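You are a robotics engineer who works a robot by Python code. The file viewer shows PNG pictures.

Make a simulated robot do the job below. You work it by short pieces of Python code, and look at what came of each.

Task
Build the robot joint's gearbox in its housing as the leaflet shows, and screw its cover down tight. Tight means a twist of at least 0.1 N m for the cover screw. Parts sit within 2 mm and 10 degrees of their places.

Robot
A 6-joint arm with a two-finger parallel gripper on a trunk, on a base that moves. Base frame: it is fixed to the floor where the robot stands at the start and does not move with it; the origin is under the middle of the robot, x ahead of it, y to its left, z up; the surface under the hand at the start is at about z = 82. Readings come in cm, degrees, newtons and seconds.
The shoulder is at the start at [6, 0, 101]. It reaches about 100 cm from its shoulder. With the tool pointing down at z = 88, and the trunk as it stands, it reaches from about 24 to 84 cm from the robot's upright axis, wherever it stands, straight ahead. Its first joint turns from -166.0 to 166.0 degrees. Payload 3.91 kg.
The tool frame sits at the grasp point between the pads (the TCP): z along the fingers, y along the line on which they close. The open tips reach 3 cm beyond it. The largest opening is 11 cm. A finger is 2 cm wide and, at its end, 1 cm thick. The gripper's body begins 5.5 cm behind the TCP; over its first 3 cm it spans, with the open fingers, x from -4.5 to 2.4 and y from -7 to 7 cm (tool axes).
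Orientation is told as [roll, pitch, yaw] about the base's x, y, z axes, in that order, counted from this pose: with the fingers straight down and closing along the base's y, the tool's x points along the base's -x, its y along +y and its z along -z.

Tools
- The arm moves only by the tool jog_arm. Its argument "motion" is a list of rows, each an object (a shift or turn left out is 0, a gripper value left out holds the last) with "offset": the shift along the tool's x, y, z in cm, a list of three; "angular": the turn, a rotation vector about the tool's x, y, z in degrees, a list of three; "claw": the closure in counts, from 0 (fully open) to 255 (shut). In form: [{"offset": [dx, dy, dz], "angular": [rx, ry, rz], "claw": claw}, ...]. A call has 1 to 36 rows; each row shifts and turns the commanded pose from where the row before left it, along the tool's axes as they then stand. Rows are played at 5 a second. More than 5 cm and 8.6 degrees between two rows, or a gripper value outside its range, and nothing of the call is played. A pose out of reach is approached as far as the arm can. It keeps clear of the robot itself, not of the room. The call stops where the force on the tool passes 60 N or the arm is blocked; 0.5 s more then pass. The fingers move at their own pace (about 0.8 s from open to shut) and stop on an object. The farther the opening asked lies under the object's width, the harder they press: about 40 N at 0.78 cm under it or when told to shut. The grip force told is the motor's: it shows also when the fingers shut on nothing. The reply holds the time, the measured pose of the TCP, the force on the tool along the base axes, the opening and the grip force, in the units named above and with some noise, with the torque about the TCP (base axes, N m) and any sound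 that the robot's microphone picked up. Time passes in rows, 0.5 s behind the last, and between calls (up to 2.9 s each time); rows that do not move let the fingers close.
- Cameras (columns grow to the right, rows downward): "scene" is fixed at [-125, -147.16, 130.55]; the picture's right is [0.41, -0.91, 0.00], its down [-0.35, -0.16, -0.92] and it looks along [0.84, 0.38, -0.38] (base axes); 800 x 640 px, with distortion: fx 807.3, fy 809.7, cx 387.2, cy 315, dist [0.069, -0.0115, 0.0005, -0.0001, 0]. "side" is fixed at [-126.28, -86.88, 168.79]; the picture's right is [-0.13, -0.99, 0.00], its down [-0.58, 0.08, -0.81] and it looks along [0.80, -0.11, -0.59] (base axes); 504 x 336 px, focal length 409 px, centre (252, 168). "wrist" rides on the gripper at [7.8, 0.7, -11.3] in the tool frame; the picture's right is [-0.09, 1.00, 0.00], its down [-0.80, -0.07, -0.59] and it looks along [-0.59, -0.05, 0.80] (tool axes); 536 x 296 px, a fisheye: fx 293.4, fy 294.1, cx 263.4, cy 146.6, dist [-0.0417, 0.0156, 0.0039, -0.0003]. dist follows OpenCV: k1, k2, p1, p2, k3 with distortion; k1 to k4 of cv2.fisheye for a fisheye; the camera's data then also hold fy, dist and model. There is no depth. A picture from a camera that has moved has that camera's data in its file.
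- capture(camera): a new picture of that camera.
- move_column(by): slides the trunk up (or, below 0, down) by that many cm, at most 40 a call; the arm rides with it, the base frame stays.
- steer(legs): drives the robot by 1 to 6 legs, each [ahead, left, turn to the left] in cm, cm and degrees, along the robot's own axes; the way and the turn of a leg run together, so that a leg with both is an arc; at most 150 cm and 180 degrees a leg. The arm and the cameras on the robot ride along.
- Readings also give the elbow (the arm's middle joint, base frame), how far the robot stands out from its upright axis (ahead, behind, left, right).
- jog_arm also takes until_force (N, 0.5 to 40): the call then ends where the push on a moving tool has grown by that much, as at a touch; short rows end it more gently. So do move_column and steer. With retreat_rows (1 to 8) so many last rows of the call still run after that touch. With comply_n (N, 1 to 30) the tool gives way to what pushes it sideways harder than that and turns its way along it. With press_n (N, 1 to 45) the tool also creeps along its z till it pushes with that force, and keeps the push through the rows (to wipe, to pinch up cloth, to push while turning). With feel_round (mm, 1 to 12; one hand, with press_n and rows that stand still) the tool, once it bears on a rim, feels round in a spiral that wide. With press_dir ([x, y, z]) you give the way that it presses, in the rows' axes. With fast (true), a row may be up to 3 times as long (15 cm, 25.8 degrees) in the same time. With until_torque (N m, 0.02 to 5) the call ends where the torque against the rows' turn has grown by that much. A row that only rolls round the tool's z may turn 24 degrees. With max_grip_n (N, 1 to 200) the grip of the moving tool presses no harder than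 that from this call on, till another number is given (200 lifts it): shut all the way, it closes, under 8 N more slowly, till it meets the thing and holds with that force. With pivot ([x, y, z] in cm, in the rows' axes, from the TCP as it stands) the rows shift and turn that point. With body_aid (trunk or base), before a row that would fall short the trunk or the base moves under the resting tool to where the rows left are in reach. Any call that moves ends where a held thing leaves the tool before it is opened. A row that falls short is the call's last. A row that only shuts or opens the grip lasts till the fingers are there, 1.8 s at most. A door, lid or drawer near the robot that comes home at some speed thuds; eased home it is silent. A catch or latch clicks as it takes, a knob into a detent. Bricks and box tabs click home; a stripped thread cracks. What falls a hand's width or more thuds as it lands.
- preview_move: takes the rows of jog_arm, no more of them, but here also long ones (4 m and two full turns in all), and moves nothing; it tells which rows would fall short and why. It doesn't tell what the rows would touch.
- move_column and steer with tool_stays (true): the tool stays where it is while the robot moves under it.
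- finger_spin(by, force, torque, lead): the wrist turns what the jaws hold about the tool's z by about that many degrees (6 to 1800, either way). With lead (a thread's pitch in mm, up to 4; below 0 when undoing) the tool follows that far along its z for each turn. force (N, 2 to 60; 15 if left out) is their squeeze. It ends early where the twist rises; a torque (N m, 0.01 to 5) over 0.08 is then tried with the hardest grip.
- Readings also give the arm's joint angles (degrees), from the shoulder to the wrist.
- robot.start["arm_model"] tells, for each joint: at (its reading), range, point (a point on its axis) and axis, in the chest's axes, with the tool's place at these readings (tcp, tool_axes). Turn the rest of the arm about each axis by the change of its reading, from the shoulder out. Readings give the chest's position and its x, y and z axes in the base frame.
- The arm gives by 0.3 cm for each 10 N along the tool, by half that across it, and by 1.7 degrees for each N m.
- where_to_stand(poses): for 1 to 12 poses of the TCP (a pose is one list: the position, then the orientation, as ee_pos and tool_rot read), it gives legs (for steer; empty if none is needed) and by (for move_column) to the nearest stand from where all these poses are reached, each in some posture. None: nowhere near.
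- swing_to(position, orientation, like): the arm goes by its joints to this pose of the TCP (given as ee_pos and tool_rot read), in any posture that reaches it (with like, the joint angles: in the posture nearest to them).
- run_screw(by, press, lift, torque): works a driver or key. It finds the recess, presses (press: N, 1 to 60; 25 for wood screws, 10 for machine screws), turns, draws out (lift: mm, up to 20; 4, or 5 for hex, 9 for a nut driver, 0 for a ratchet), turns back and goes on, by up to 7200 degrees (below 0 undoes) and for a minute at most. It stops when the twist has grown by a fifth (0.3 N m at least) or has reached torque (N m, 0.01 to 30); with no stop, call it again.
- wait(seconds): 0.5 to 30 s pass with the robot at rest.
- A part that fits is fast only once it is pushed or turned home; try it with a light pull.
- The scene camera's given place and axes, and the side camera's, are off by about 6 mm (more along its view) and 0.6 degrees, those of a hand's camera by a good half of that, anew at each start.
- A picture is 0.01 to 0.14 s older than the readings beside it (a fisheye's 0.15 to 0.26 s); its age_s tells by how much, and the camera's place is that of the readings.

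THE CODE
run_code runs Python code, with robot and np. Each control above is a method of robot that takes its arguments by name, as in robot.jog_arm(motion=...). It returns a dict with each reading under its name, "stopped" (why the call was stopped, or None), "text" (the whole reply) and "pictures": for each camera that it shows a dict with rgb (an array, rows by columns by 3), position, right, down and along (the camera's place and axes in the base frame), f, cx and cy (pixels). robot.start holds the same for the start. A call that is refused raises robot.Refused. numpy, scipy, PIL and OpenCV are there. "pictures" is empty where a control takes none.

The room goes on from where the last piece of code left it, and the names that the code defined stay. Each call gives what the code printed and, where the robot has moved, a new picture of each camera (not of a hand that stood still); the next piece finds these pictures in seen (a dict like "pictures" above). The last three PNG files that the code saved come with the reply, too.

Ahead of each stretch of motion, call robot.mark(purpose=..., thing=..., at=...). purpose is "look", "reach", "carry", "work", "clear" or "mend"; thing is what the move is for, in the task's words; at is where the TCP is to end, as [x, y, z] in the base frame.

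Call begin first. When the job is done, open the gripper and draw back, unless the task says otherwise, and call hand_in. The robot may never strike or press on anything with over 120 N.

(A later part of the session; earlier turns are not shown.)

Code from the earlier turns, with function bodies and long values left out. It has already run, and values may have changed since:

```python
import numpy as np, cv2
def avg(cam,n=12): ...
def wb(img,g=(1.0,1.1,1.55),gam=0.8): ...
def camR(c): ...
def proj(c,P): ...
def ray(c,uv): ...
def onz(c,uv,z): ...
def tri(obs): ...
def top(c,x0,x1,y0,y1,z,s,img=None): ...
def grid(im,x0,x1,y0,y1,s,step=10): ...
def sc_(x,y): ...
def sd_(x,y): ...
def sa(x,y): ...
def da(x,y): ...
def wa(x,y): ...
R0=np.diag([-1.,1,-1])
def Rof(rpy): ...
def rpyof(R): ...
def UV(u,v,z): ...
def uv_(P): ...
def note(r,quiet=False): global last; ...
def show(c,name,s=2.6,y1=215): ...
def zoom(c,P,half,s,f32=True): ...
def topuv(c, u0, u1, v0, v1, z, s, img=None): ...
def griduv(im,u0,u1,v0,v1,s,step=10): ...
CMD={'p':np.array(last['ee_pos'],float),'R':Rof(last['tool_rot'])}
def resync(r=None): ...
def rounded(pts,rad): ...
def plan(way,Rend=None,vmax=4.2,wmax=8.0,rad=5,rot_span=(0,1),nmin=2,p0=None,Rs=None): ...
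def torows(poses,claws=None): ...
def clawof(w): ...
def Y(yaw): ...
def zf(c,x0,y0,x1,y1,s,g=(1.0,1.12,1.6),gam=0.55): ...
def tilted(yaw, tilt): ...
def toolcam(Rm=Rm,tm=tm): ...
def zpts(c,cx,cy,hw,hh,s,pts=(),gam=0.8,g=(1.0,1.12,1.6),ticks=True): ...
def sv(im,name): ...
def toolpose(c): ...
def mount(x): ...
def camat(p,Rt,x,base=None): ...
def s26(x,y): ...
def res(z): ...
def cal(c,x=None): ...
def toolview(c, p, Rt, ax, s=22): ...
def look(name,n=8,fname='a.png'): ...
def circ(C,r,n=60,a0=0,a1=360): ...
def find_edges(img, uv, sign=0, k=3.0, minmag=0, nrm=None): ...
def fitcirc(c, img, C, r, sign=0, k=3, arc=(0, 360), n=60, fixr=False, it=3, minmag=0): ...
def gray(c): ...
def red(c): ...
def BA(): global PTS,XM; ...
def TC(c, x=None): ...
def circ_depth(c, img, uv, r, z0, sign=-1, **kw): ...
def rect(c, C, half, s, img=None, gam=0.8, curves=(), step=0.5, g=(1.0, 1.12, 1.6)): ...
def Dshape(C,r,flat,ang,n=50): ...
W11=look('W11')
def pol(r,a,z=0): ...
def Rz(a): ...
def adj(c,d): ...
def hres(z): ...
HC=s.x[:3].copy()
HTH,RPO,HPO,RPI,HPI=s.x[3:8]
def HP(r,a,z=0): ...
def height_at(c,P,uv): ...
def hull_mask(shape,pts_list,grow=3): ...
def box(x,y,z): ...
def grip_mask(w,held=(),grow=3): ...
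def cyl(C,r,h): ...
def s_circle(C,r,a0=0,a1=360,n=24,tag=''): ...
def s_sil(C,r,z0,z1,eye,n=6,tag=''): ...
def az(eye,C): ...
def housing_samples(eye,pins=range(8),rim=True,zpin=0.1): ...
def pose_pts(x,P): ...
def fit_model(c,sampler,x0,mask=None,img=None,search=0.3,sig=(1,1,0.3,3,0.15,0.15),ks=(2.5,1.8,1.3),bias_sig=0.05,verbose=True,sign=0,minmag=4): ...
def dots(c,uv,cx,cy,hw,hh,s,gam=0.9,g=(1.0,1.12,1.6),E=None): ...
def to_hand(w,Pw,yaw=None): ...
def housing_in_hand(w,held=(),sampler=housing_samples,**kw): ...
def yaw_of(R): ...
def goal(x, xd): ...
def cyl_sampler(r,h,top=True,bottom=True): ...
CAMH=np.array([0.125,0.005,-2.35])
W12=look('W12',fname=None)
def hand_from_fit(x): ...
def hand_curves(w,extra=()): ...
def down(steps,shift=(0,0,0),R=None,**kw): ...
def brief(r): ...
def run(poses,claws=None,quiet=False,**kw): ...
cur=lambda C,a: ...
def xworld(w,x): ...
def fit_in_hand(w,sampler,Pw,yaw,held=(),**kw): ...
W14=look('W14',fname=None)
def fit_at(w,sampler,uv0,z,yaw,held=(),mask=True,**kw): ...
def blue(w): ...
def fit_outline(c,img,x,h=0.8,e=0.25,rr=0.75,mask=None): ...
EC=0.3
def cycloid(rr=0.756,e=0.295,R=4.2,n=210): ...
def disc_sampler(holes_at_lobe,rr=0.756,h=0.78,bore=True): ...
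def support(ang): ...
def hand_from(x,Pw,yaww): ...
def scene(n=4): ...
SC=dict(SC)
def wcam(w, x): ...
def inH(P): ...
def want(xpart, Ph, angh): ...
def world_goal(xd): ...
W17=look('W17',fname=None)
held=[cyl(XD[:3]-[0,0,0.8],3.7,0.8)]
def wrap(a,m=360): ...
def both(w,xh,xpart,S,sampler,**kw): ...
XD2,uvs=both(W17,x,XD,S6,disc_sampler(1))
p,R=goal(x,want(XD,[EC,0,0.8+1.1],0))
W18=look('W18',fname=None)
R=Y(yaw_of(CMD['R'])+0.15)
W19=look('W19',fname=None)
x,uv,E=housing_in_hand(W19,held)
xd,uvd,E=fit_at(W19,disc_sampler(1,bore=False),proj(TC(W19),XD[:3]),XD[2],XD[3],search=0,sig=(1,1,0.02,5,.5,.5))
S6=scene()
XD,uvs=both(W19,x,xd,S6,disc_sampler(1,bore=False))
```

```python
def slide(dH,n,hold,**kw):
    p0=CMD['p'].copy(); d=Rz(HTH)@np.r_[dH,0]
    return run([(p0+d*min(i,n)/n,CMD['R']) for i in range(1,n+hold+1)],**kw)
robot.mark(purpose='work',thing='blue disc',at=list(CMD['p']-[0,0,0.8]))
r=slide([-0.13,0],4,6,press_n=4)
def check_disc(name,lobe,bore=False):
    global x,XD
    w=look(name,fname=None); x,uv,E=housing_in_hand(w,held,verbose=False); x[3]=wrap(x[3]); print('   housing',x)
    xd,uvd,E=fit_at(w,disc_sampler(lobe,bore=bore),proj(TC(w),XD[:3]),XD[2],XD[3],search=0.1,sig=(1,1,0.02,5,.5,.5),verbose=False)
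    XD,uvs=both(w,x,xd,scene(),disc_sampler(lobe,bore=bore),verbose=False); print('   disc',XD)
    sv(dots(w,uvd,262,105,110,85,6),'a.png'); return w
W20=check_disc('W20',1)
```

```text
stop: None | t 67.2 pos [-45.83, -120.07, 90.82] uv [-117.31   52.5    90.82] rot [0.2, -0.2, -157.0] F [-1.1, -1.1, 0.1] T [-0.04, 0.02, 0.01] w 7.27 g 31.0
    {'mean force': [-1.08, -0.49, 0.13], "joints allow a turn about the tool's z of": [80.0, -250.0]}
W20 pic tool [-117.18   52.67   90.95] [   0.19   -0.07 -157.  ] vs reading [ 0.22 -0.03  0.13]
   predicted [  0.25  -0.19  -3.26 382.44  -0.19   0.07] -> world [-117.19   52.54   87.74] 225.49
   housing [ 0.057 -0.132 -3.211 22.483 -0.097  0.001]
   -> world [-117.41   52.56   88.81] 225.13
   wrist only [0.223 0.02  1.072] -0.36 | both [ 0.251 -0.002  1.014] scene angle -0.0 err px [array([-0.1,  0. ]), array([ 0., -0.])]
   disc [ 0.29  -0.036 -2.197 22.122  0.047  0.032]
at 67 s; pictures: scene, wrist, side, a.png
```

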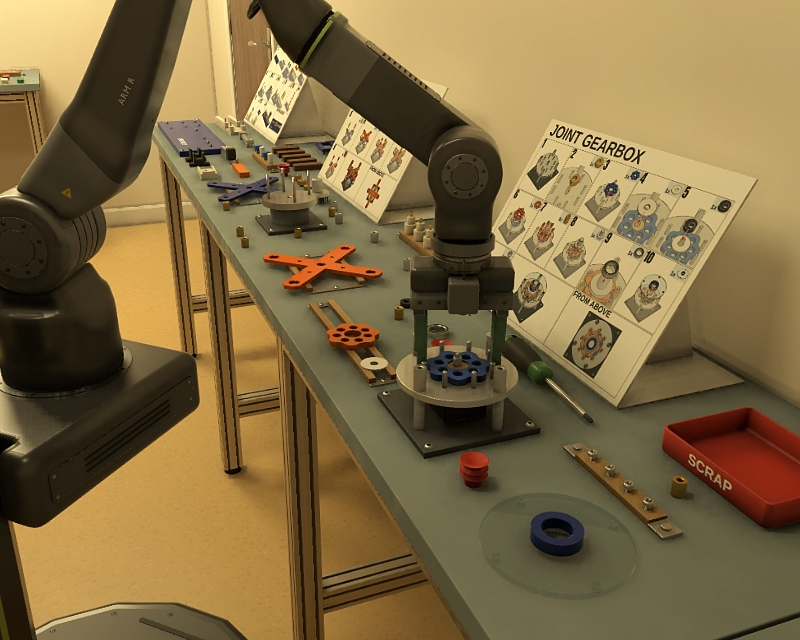

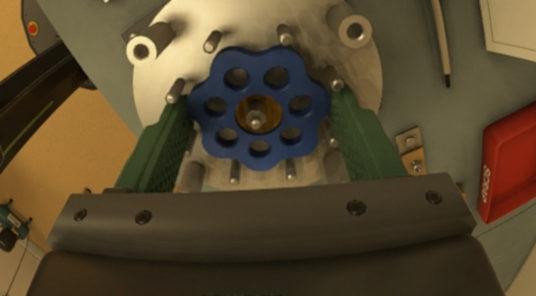

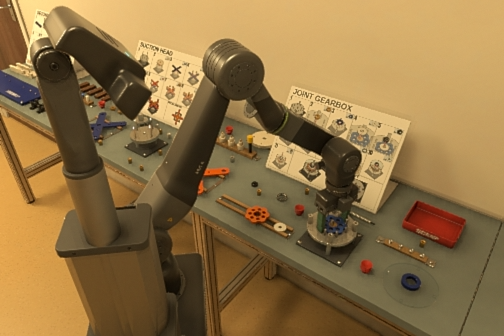

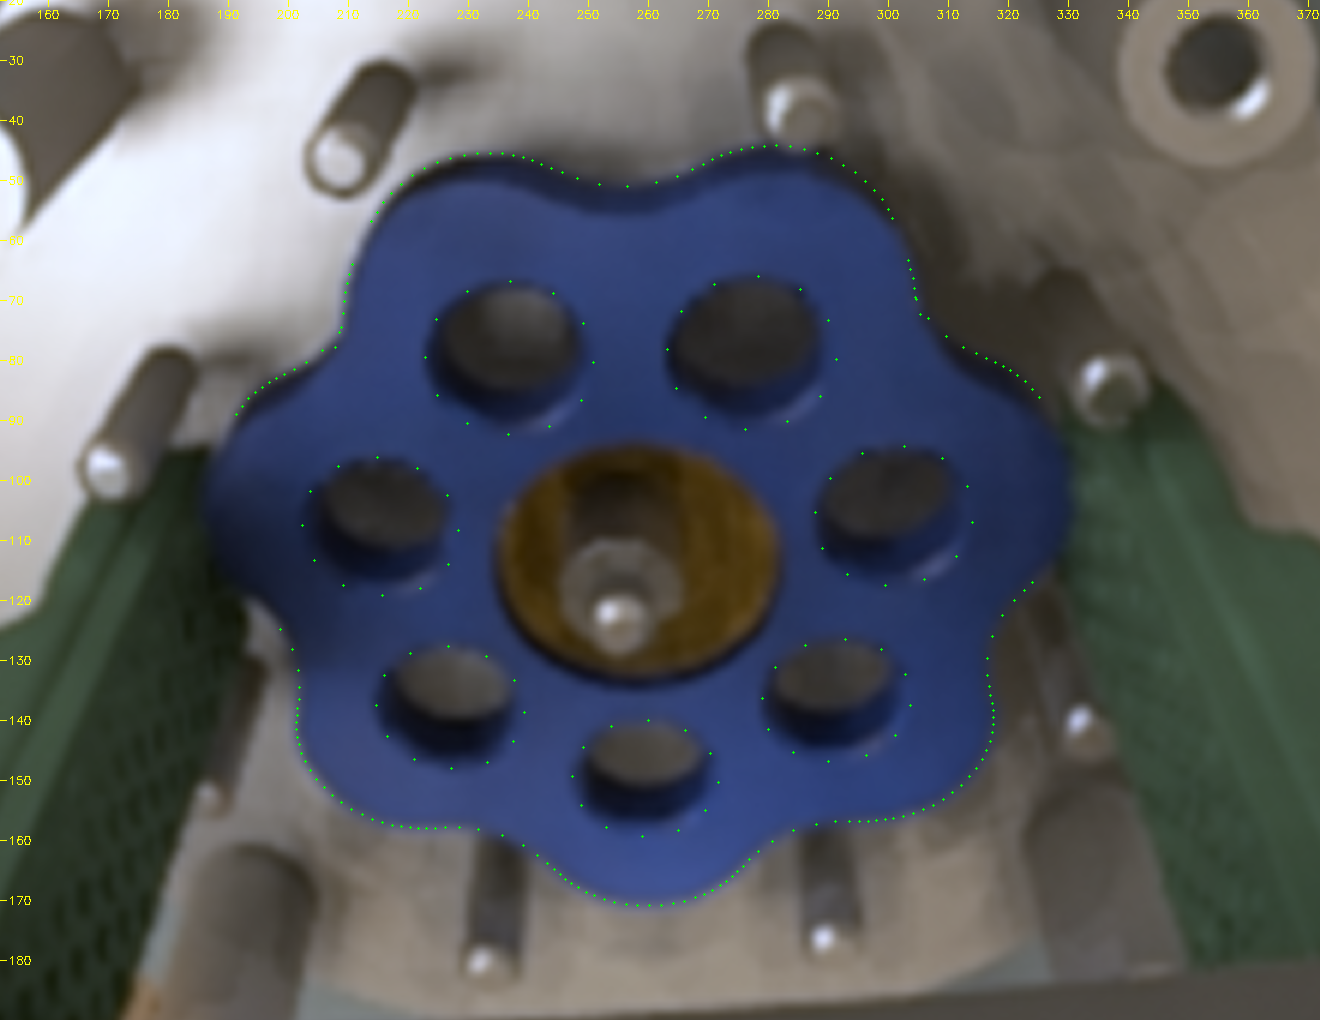

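```python
r=down([0.1,0.1,0.08,0.08,0.08,0.08,0.08],shift=Rz(HTH)@[0.02,0,0],until_force=3)
W21=check_disc('W21',1)
```

```text
stop: stopped in row 2: the force on the tool changed by as much as was asked; the commanded pose now lies on the row's line, as far along as the tool got | t 68.2 pos [-45.86, -120.11, 90.83] uv [-117.36   52.5    90.83] rot [0.0, 0.0, -157.1] F [0.4, -0.3, 0.1] T [-0.01, 0.01, 0.01] w 7.27 g 30.6
    {"joints allow a turn about the tool's z of": [80.0, -250.0], 'stopped in row 2': "the force on the tool changed by as much as was asked; the commanded pose now lies on the row's line, as far along as the tool got"}
W21 pic tool [-117.22   52.72   90.85] [  -0.01    0.15 -157.09] vs reading [ 0.25 -0.06  0.02]
   predicted [  0.24  -0.24  -3.16 382.54   0.01  -0.15] -> world [-117.18   52.57   87.78] 225.41
   housing [ 0.024 -0.155 -3.066 22.505  0.223 -0.144]
   -> world [-117.47   52.59   88.66] 225.03
   wrist only [0.291 0.019 0.88 ] -0.38 | both [0.261 0.018 0.925] scene angle 0.08 err px [array([-0.3,  0. ]), array([ 0.1, -0. ])]
   disc [ 0.256 -0.041 -2.139 22.126  0.047  0.019]
at 68 s; pictures: scene, wrist, side, a.png
```

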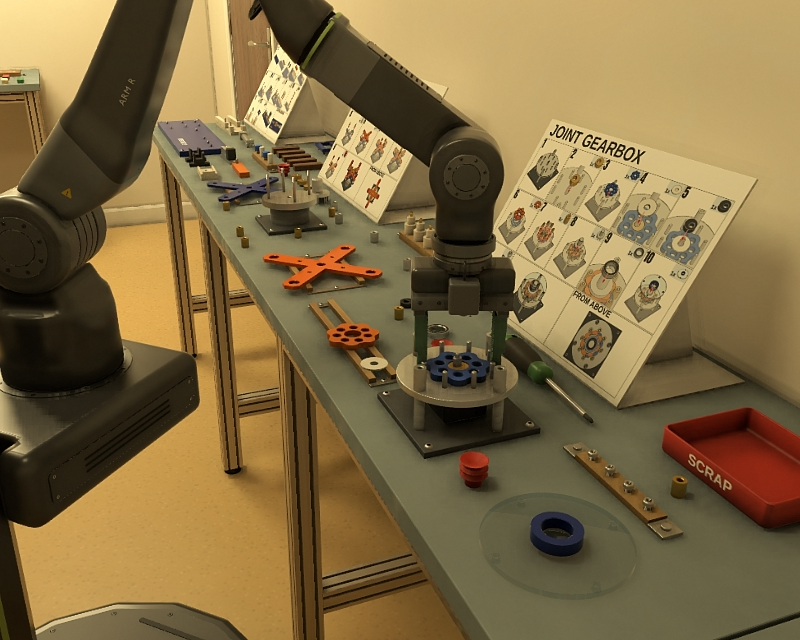

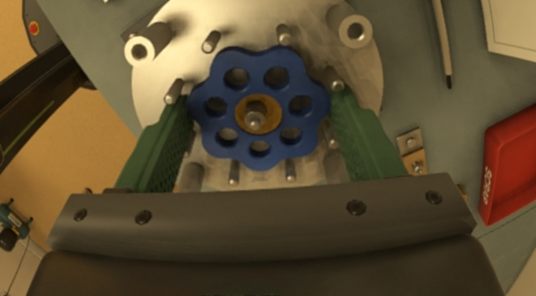

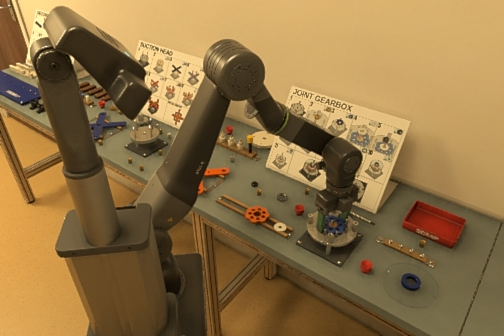

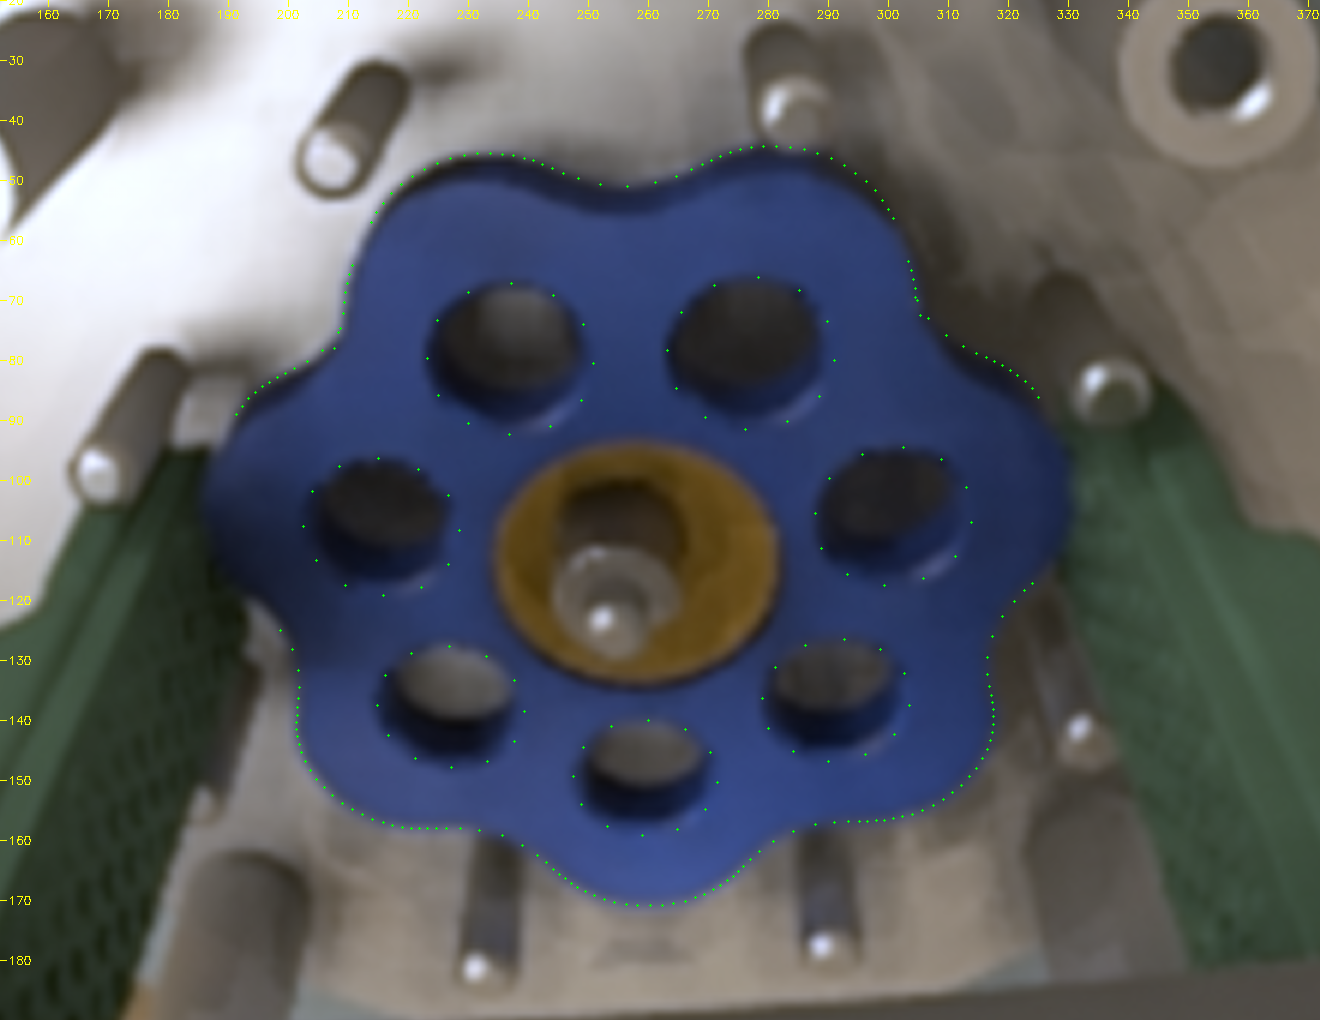

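```python
robot.mark(purpose='clear',thing='blue disc',at=list(CMD['p']+[0,0,4]))
r=run([(CMD['p'].copy(),CMD['R'])],[clawof(7.9)],quiet=True)
W22=check_disc('W22',1)
x12,_,_=housing_in_hand(W12,[cyl(CAMH-[0,0,0.85],1.2,0.85)],verbose=False); C12=wcam(W12,x12)
x11,_,_=housing_in_hand(W11,[cyl(CAMH-[0,0,0.85],1.2,0.85)],verbose=False); C11=wcam(W11,x11)
ws=[]
for c in (C11,C12,SC):
    Cw,rw,e,pts=fitcirc(c,gray(c),PTS['wash'],1.8,sign=-1,k=3,arc=(0,360) if c is not SC else (100,290)); print(uv_(Cw),rw,e); ws.append((c,proj(c,Cw)))
WASH,e=tri(ws); print(uv_(WASH),e)
def rectuv(c,C,half,s,**kw):
    c2=dict(c); Q=Rz(135); c2['position']=Q@(np.array(c['position'])-C)+C
    for k in ('right','down','along'): c2[k]=Q@np.array(c[k])
    return rect(c2,C,half,s,**kw)   # right = -u, up = +v
sv(np.hstack([rectuv(c,WASH,4.5,52,step=1,curves=[circ(WASH,1.8)]) for c in (C11,C12,SC)]),'b.png')
xx=onz(TC(W14),[(211,20),(229,20),(267,20),(286,20),(236,135),(251,135),(281,135),(296,135)],-4.55-0.8); print(xx)
```

```text
{'mean force': [-0.52, 0.6, 0.61], "joints allow a turn about the tool's z of": [80.0, -250.0]}
W22 pic tool [-117.28   52.59   90.89] [   0.02    0.02 -157.1 ] vs reading [-0.    0.05 -0.04]
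   predicted [  0.13  -0.15  -3.2  382.55  -0.02  -0.02] -> world [-117.26   52.38   87.83] 225.45
   housing [ 0.057 -0.204 -3.054 22.55   0.172 -0.057]
   -> world [-117.5    52.44   88.66] 225.14
   wrist only [0.239 0.051 0.828] -0.3 | both [0.251 0.038 0.799] scene angle 0.01 err px [array([-0.1,  0. ]), array([ 0., -0.])]
   disc [ 0.274 -0.075 -2.255 22.247  0.046  0.049]
   predicted [  0.2   -0.11  -5.84 102.62   0.04   0.07] -> world [-117.17   52.45   87.27] 224.97
   predicted [ -0.62   3.19 -14.5   99.4   -0.25   0.05] -> world [-117.36   52.42   87.79] 225.35
[-103.43   47.31   83.12] 1.8077066575393095 0.023290281973858306
[-103.45   47.31   83.12] 1.8128572333541246 0.02173548565258445
[-103.37   47.28   83.12] 1.7952760733802031 0.0320237930650234
[-103.42   47.29   83.11] [array([-0. ,  0.1]), array([-0.1,  0.2]), array([0.2, 0.2])]
[[-4.21  -2.264 -5.35 ]
 [-4.079 -1.276 -5.35 ]
 [-3.87   0.782 -5.35 ]
 [-3.799  1.813 -5.35 ]
 [ 3.542 -1.854 -5.35 ]
 [ 3.629 -0.863 -5.35 ]
 [ 3.796  1.114 -5.35 ]
 [ 3.877  2.11  -5.35 ]]
at 69 s; pictures: scene, wrist, side, a.png, b.png
```

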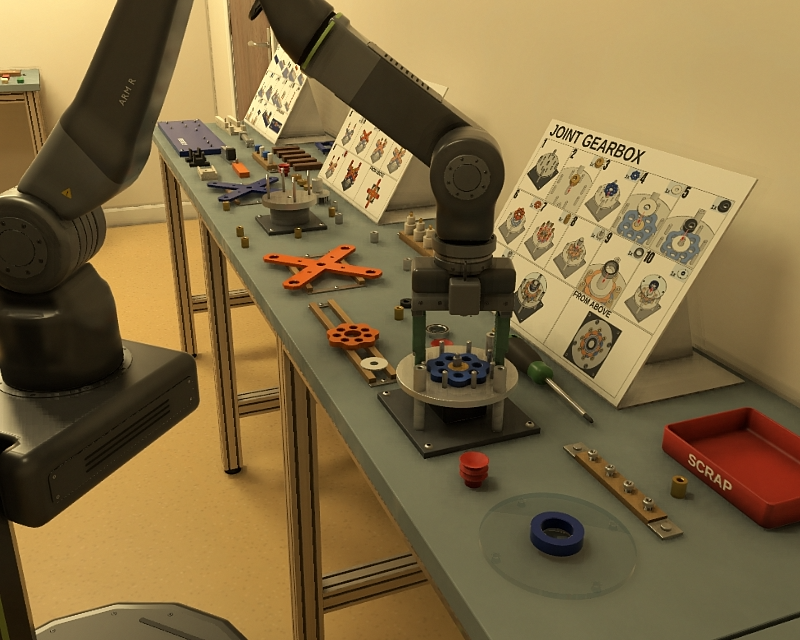

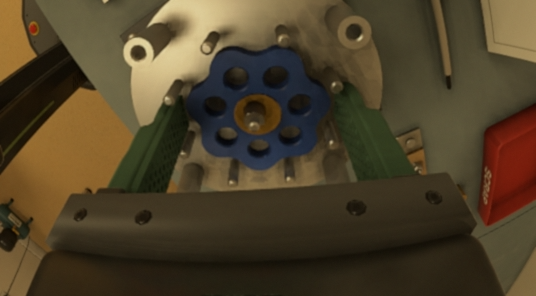

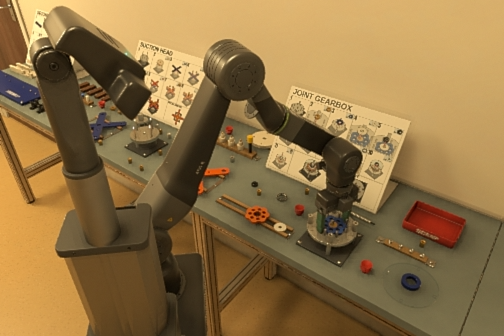

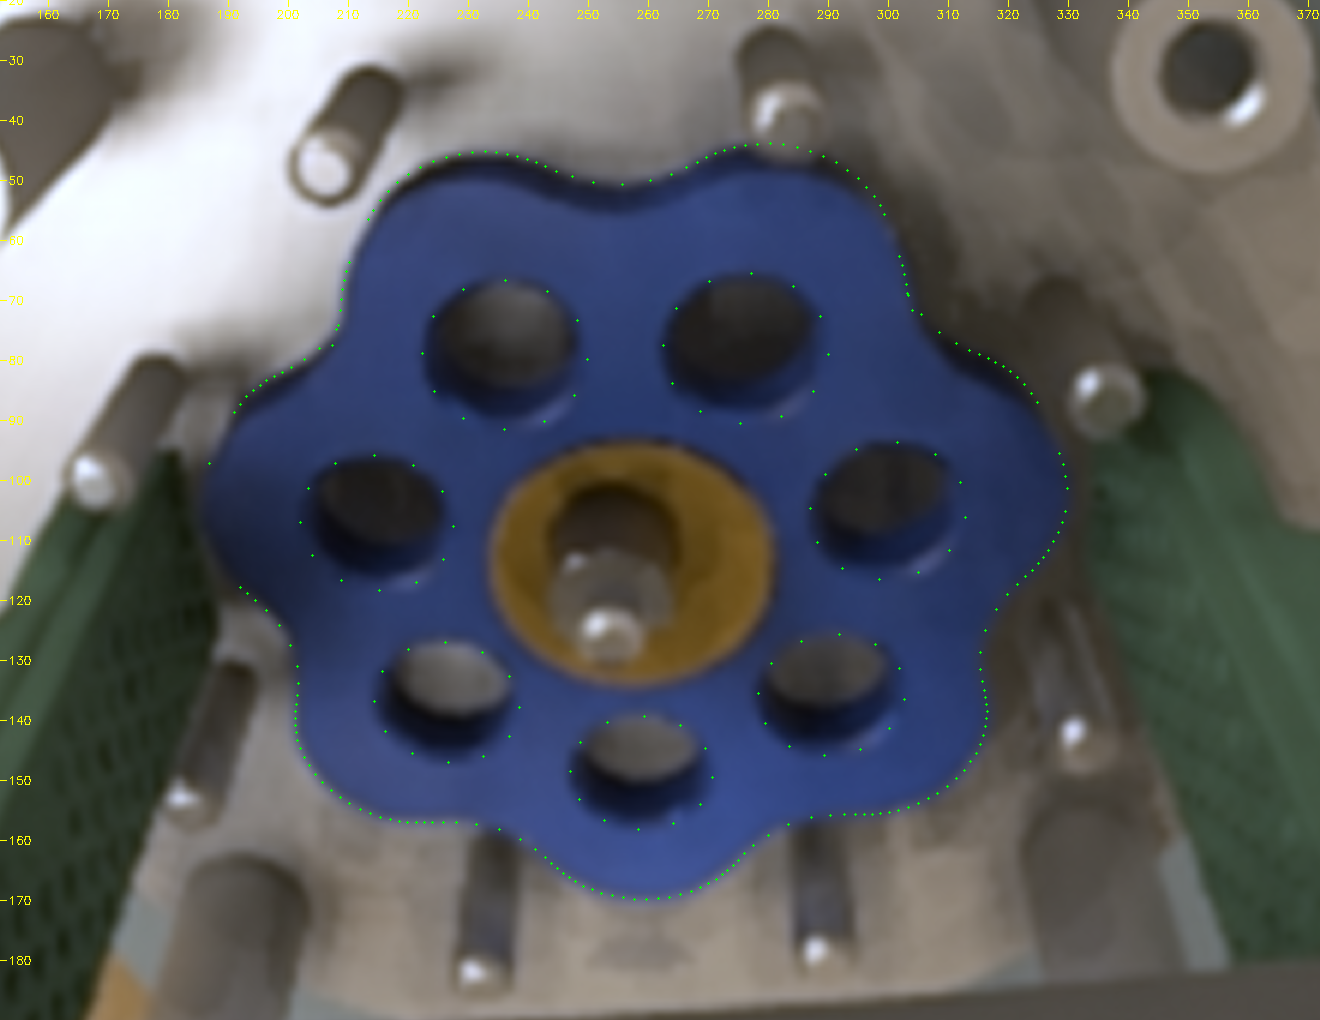

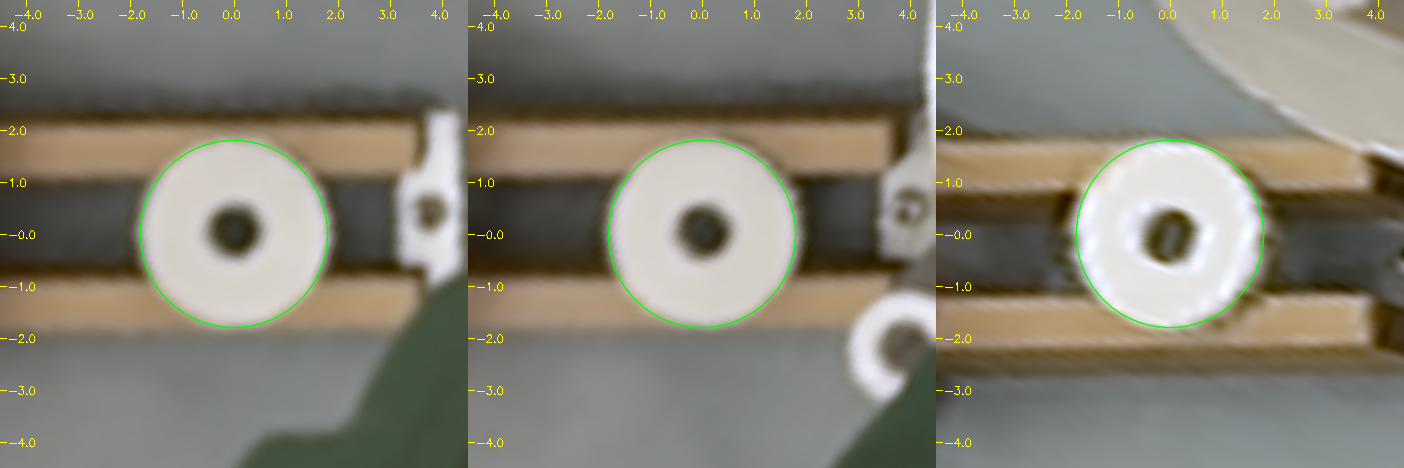

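```python
robot.mark(purpose='reach',thing='white washer',at=list(WASH+[0,0,2.85]))
p0=CMD['p'].copy(); tgt=WASH+[0,0,4.0]
poses=plan([np.r_[p0[:2],96.3],np.r_[tgt[:2],96],tgt],Y(-175),rot_span=(0.2,0.8),rad=2.5,vmax=3.5)
print(len(poses),[round(p[0][2],1) for p in poses],robot.preview_move(motion=torows(poses))['text'])
cl=[None]*len(poses); cl[4]=clawof(4.4)
r=run(poses,cl)
def washer_sampler(eye): return s_circle([0,0,0],1.8,-100,100,40,'o')+s_circle([0,0,-0.1],1.8,110,250,26,'o')+s_circle([0,0,0],0.54,n=20,tag='h')
def washer_s(eye):
    a=az(eye,(0,0)); return s_circle([0,0,0],1.8,a+80,a+280,40,'o')+s_circle([0,0,0],1.8,a-70,a+70,26,'o')+s_circle([0,0,0],0.54,a-70,a+70,10,'h')
W23=look('W23',fname=None); x,uv,E=fit_in_hand(W23,washer_s,WASH,0,search=0.5,sig=(1,1,0.2,1e-3,.05,.05),bias_sig=0.01)
sv(dots(W23,uv,260,95,70,50,9,gam=1.1),'a.png')
```

```text
11 [91.4, 93.1, 95.8, 96.2, 96.1, 96.1, 95.5, 92.2, 89.4, 87.7, 87.1] every row is in reach
stop: None | t 71.5 pos [-39.69, -106.57, 87.06] uv [-103.42   47.29   87.06] rot [0.0, 0.2, -174.8] F [0.9, 0.7, 0.0] T [0.02, 0.03, -0.01] w 4.4 g 0.0
    {"joints allow a turn about the tool's z of": [50.0, -290.0]}
   err vs cmd [-0.    0.   -0.05] rot [0.  0.2 0.2]
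W23 pic tool [-103.23   47.28   87.15] [  -0.09    0.21 -174.71] vs reading [0.13 0.14 0.09]
fit [ -0.023  -0.114  -4.099 174.712   0.093  -0.211] sd [0.041 0.007 0.081 0.001] {'h': -0.006, 'o': 0.0} n 76 / 76 med 0.14
   -> world [-103.13   47.22   83.05] 0.0
at 71 s; pictures: scene, wrist, side, a.png
```

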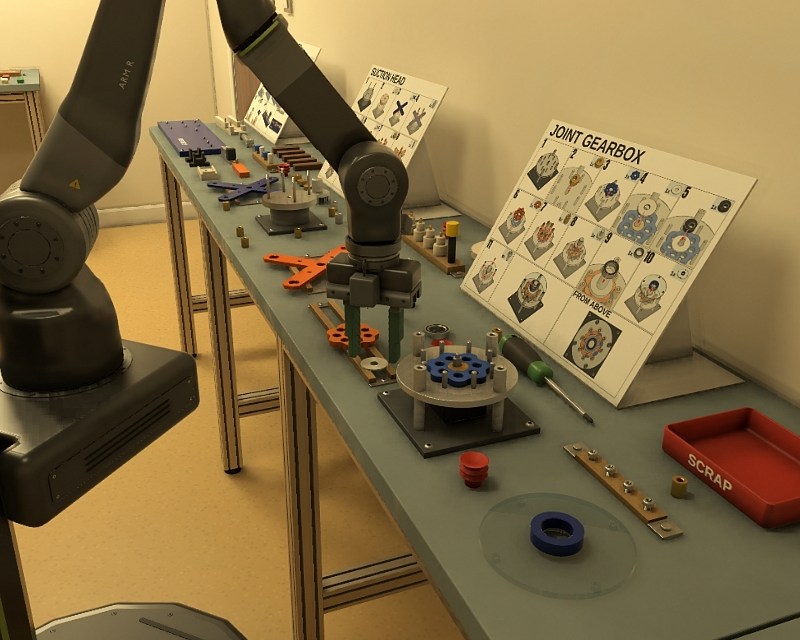

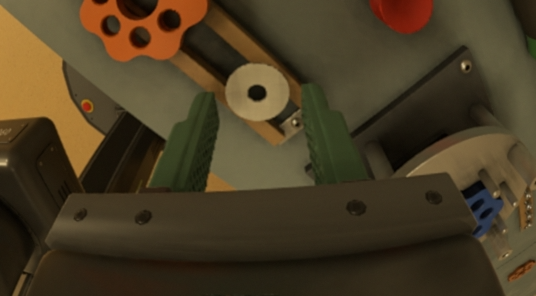

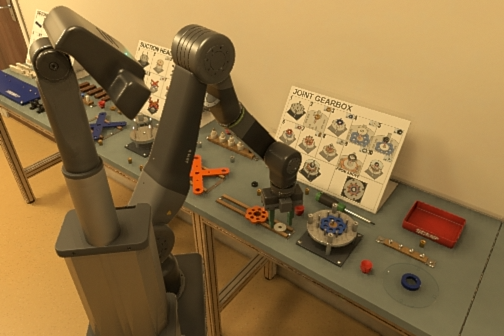

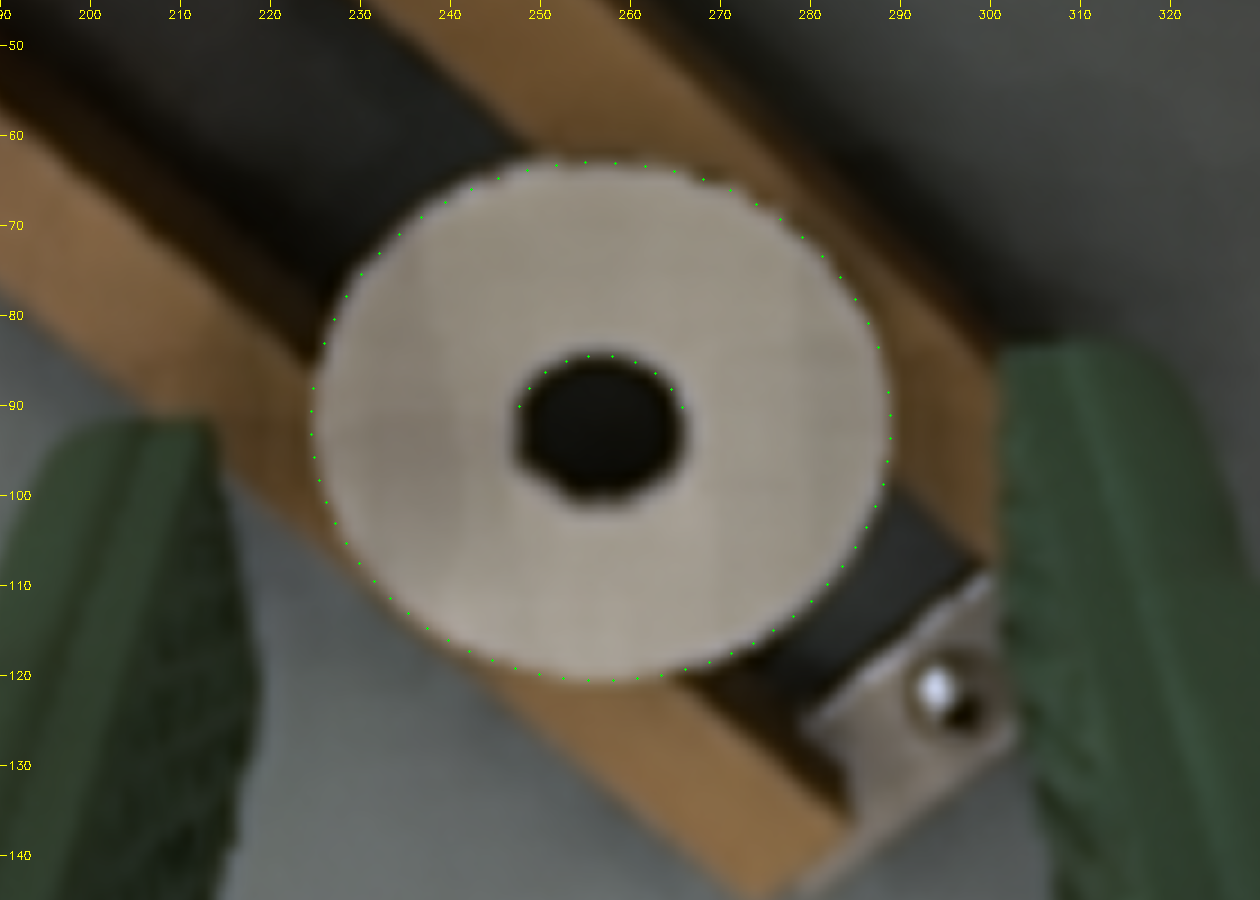

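```python
p,R=goal(x,[0,0,x[2],x[3]])
r=down([0.3,0.4,0.25,0.15,0.12,0.12,0.12,0.12,0.12],shift=p-CMD['p'],until_force=3)
W24=look('W24',fname=None); x,uv,E=fit_at(W24,washer_s,proj(TC(W24),[0,0,-2.9]),-2.9,175,search=0.4,sig=(1,1,0.2,1e-3,.05,.05),bias_sig=0.01)
sv(dots(W24,uv,260,105,70,50,9,gam=1.0),'a.png'); sv(zpts(scene(),375,360,36,26,16),'b.png')
```

```text
stop: stopped in row 6: the force on the tool changed by as much as was asked; the commanded pose now lies on the row's line, as far along as the tool got | t 73.2 pos [-39.69, -106.49, 86.01] uv [-103.36   47.23   86.01] rot [0.1, 0.2, -174.8] F [0.4, -0.6, 1.8] T [-0.03, -0.04, -0.01] w 4.4 g 0.3
    {"joints allow a turn about the tool's z of": [50.0, -290.0], 'stopped in row 6': "the force on the tool changed by as much as was asked; the commanded pose now lies on the row's line, as far along as the tool got"}
W24 pic tool [-103.25   47.3    86.1 ] [   0.02    0.2  -174.67] vs reading [0.13 0.03 0.09]
fit [ -0.053   0.003  -2.807 175.     -0.007  -0.213] sd [0.047 0.007 0.086 0.001] {'h': -0.011, 'o': 0.003} n 76 / 76 med 0.16
   -> world [-103.2    47.35   83.3 ] 0.33
at 73 s; pictures: scene, wrist, side, a.png, b.png
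```

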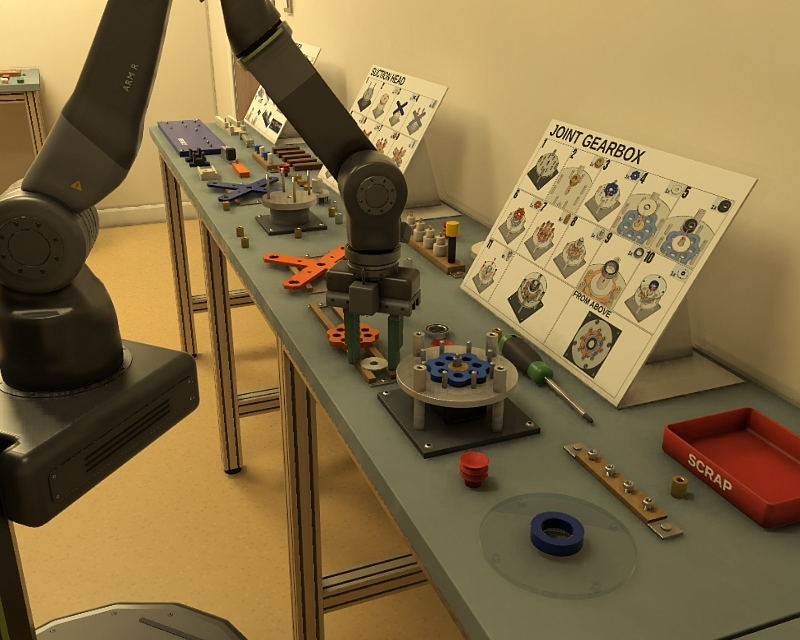

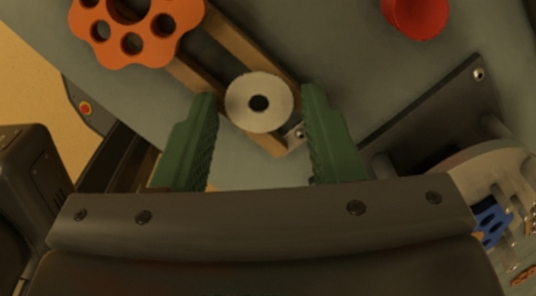

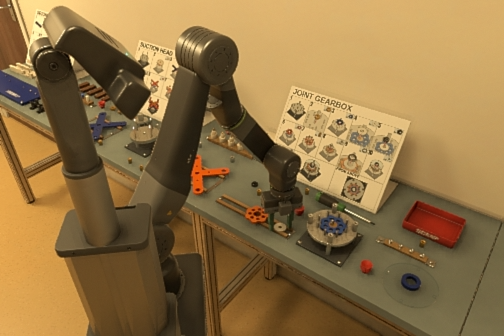

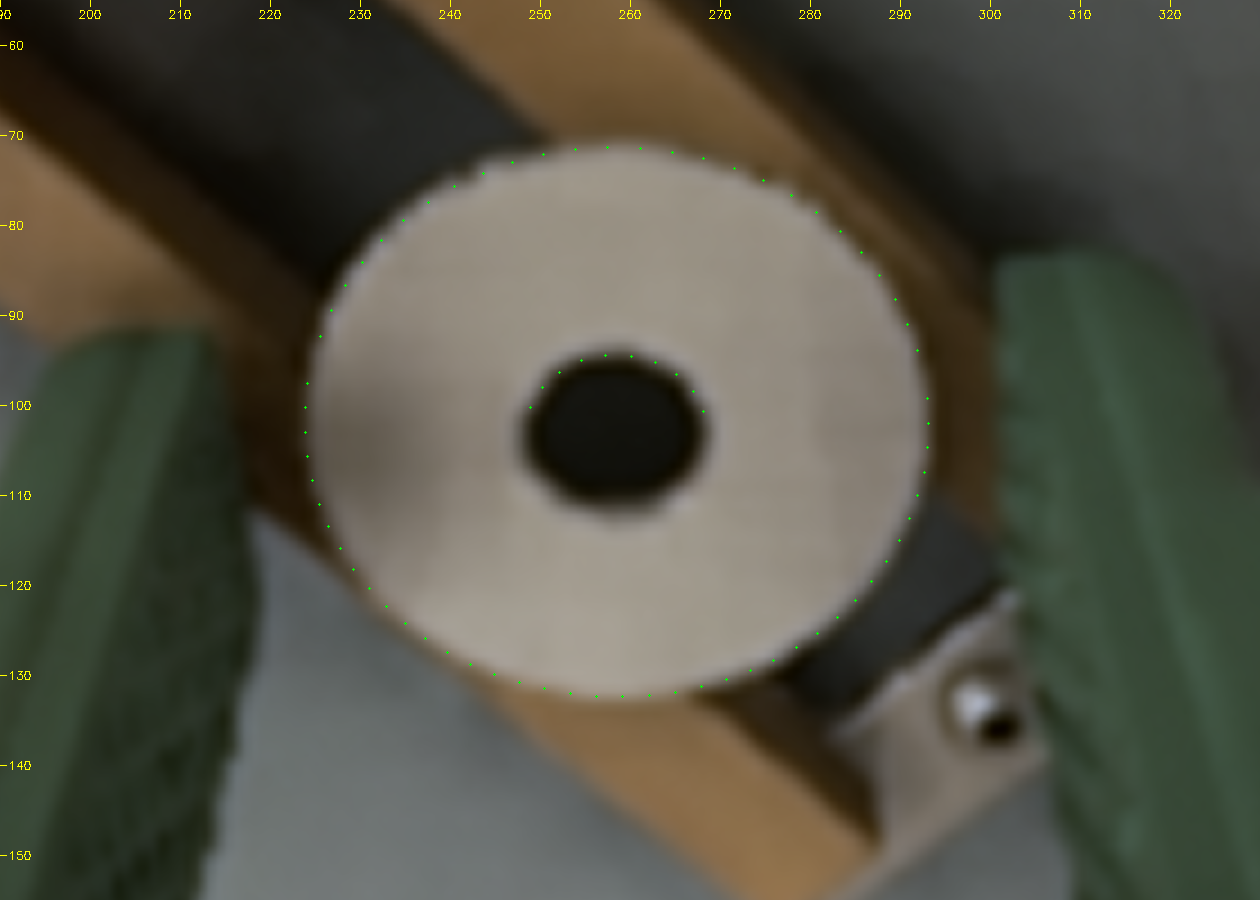

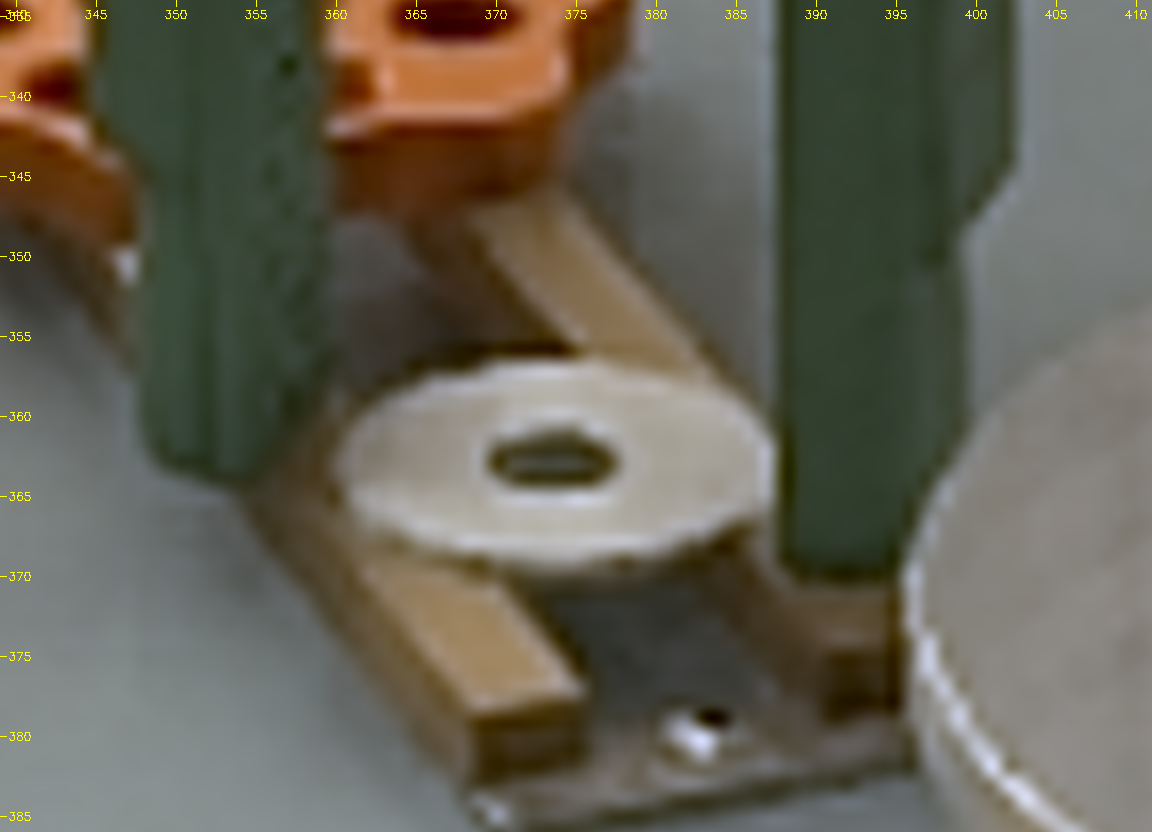

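```python
p0=CMD['p'].copy()
r=run([(p0,CMD['R']),(p0,CMD['R'])],[255,None],max_grip_n=12)
W25=look('W25',fname=None); XW,uv,E=fit_at(W25,washer_s,proj(TC(W25),[0,0,-2.85]),-2.85,175,search=0.3,sig=(1,1,0.05,1e-3,.05,.05),bias_sig=0.01)
sv(dots(W25,uv,260,105,70,50,9,gam=1.0),'a.png')
```

```text
stop: None | t 74.8 pos [-39.68, -106.44, 86.01] uv [-103.32   47.21   86.01] rot [0.1, 0.2, -174.7] F [0.4, -0.7, 1.3] T [-0.08, 0.02, 0.01] w 3.5 g 10.7
    {'mean force': [0.25, -0.37, 1.48], "joints allow a turn about the tool's z of": [50.0, -290.0]}
   err vs cmd [0.01 0.05 0.  ] rot [0.1 0.2 0.1]
W25 pic tool [-103.21   47.29   86.1 ] [  -0.01    0.11 -174.63] vs reading [0.14 0.02 0.09]
fit [ -0.032  -0.01   -2.839 175.      0.024  -0.108] sd [0.029 0.008 0.053 0.001] {'h': -0.005, 'o': 0.018} n 58 / 58 med 0.2
   -> world [-103.17   47.31   83.26] 0.37
at 75 s; pictures: scene, wrist, side, a.png
```

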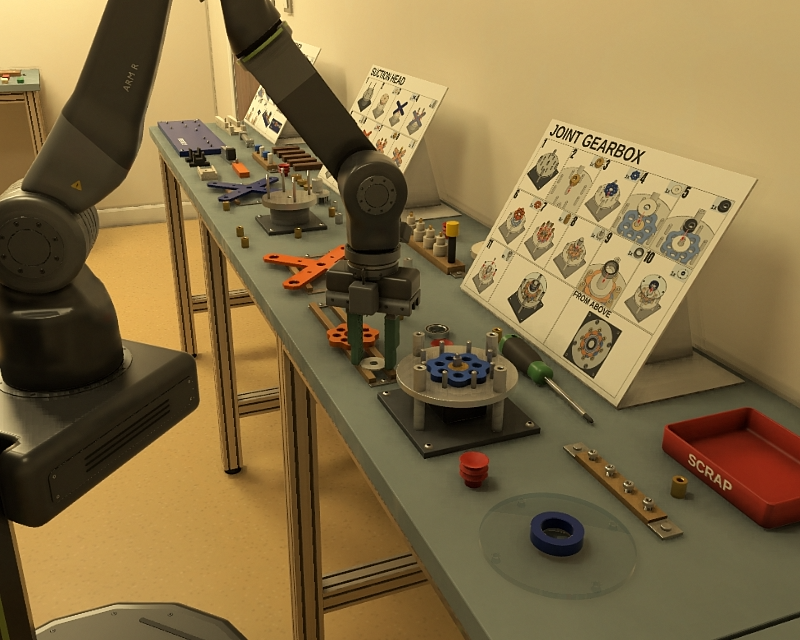

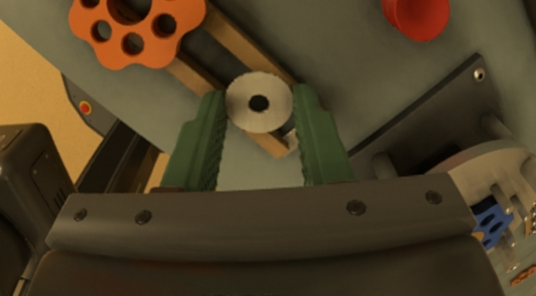

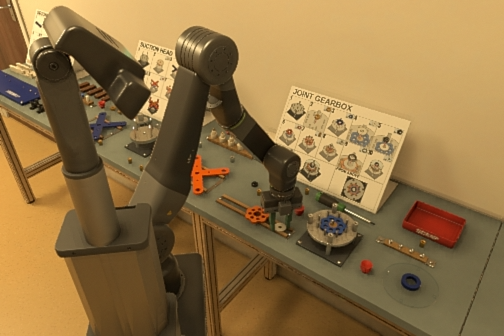

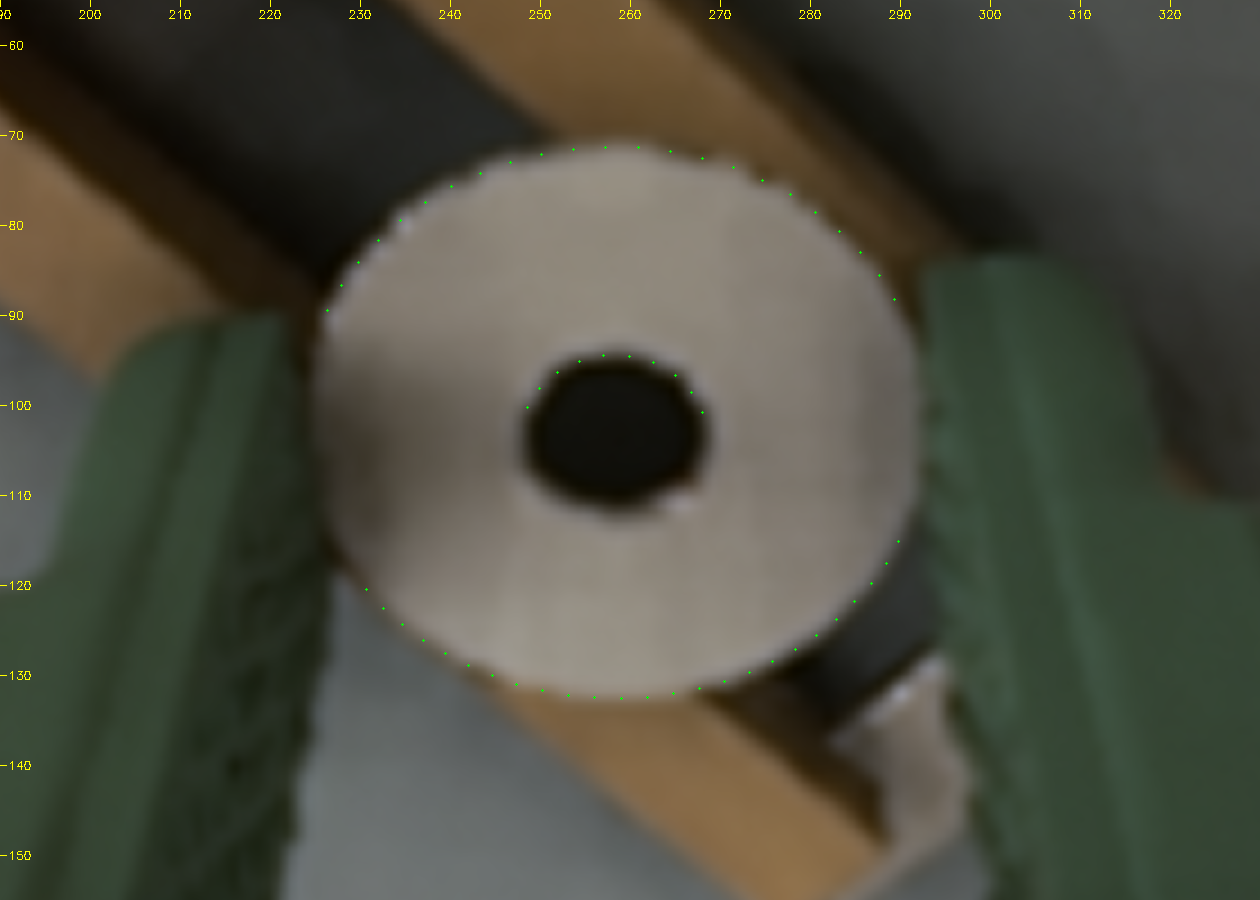

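```python
PLACED=[cyl(HP(0.3,0,0),3.6,0.8)]
def hfit(w,heldpts=(),**kw):
    tp,tR=toolpose(w); pl=[(P-tp)@(tR@R0) for P in PLACED]
    c0,y0=to_hand(w,HC,HTH); up=R0@tR.T@[0,0,1]
    x0=np.r_[c0,wrap(y0),-np.degrees(up[1]),np.degrees(up[0])]
    kw.setdefault('sampler',housing_samples); sam=kw.pop('sampler'); kw.setdefault('search',0.4)
    x,uv,E=fit_model(TC(w),sam,x0,grip_mask(w,list(heldpts)+pl),verbose=False,**kw)
    print('   housing in hand',x,'n',len(E),'/',len(uv),'vs reading',(x-x0)[:4].round(2)); return x,uv
yaw=-157; hd=np.r_[XW[:3],HTH-yaw]
p,R=world_goal(want(hd,[0,0,2.95],0))
robot.mark(purpose='carry',thing='white washer',at=list(p-[0,0,2]))
p0=CMD['p'].copy(); poses=plan([np.r_[p0[:2],95.5],np.r_[p[:2],95.8],p],R,rot_span=(0.2,0.85),rad=2.5,vmax=3)
print(len(poses),[round(q[0][2],1) for q in poses],robot.preview_move(motion=torows(poses))['text'])
r=run(poses)
def check_washer(name):
    global x,XW
    w=look(name,fname=None); xw,uvd,E=fit_at(w,washer_s,proj(TC(w),XW[:3]),XW[2],0,search=0.15,sig=(1,1,0.03,1e-3,2,2),bias_sig=0.01)
    x,uv=hfit(w,[cyl(xw[:3]-[0,0,0.15],1.8,0.15)]); S=scene()
    XW,uvs=both(w,x,xw,S,washer_s,bias_sig=0.02); print('   washer',XW)
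    sv(dots(w,np.vstack([uv,uvd]),262,100,140,100,5),'a.png'); sv(dots(S,uvs,459,355,36,24,18),'b.png'); return w
W26=check_washer('W26')
```

```text
12 [86.5, 87.9, 90.2, 92.9, 95.3, 95.6, 95.6, 95.7, 95.7, 95.2, 93.9, 93.5] every row is in reach
stop: None | t 77.7 pos [-45.86, -120.02, 93.66] uv [-117.29   52.44   93.66] rot [0.2, 0.1, -156.7] F [0.1, -0.4, 0.1] T [-0.01, -0.01, -0.02] w 3.5 g 10.0
    {"joints allow a turn about the tool's z of": [80.0, -250.0]}
   err vs cmd [0.08 0.04 0.18] rot [0.2 0.1 0.3]
W26 pic tool [-117.29   52.58   93.64] [   0.18    0.15 -156.85] vs reading [ 0.1  -0.1  -0.02]
fit [-0.066 -0.002 -2.839  0.     1.124 -3.144] sd [0.016 0.006 0.029 0.001] {'h': -0.028, 'o': 0.001} n 58 / 59 med 0.17
   -> world [-117.23   52.62   90.8 ] 203.15
   housing in hand [-0.037 -0.085 -5.869 22.306  0.041 -0.14 ] n 178 / 198 vs reading [-0.16  0.07  0.08  0.01]
fit [ -46.081 -120.231   90.718  203.154    3.036   -2.514] sd [0.102 0.038 0.05  3.   ] {'h': -0.118, 'o': -0.013} n 68 / 76 med 0.14
   wrist only [0.013 0.087 3.03 ] -22.31 | both [0.068 0.085 2.937] scene angle -22.29 err px [array([ 0.5, -0. ]), array([-0.2, -0.1])]
   washer [-0.014  0.016 -2.932  0.     1.124 -3.144]
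at 78 s; pictures: scene, wrist, side, a.png, b.png
```

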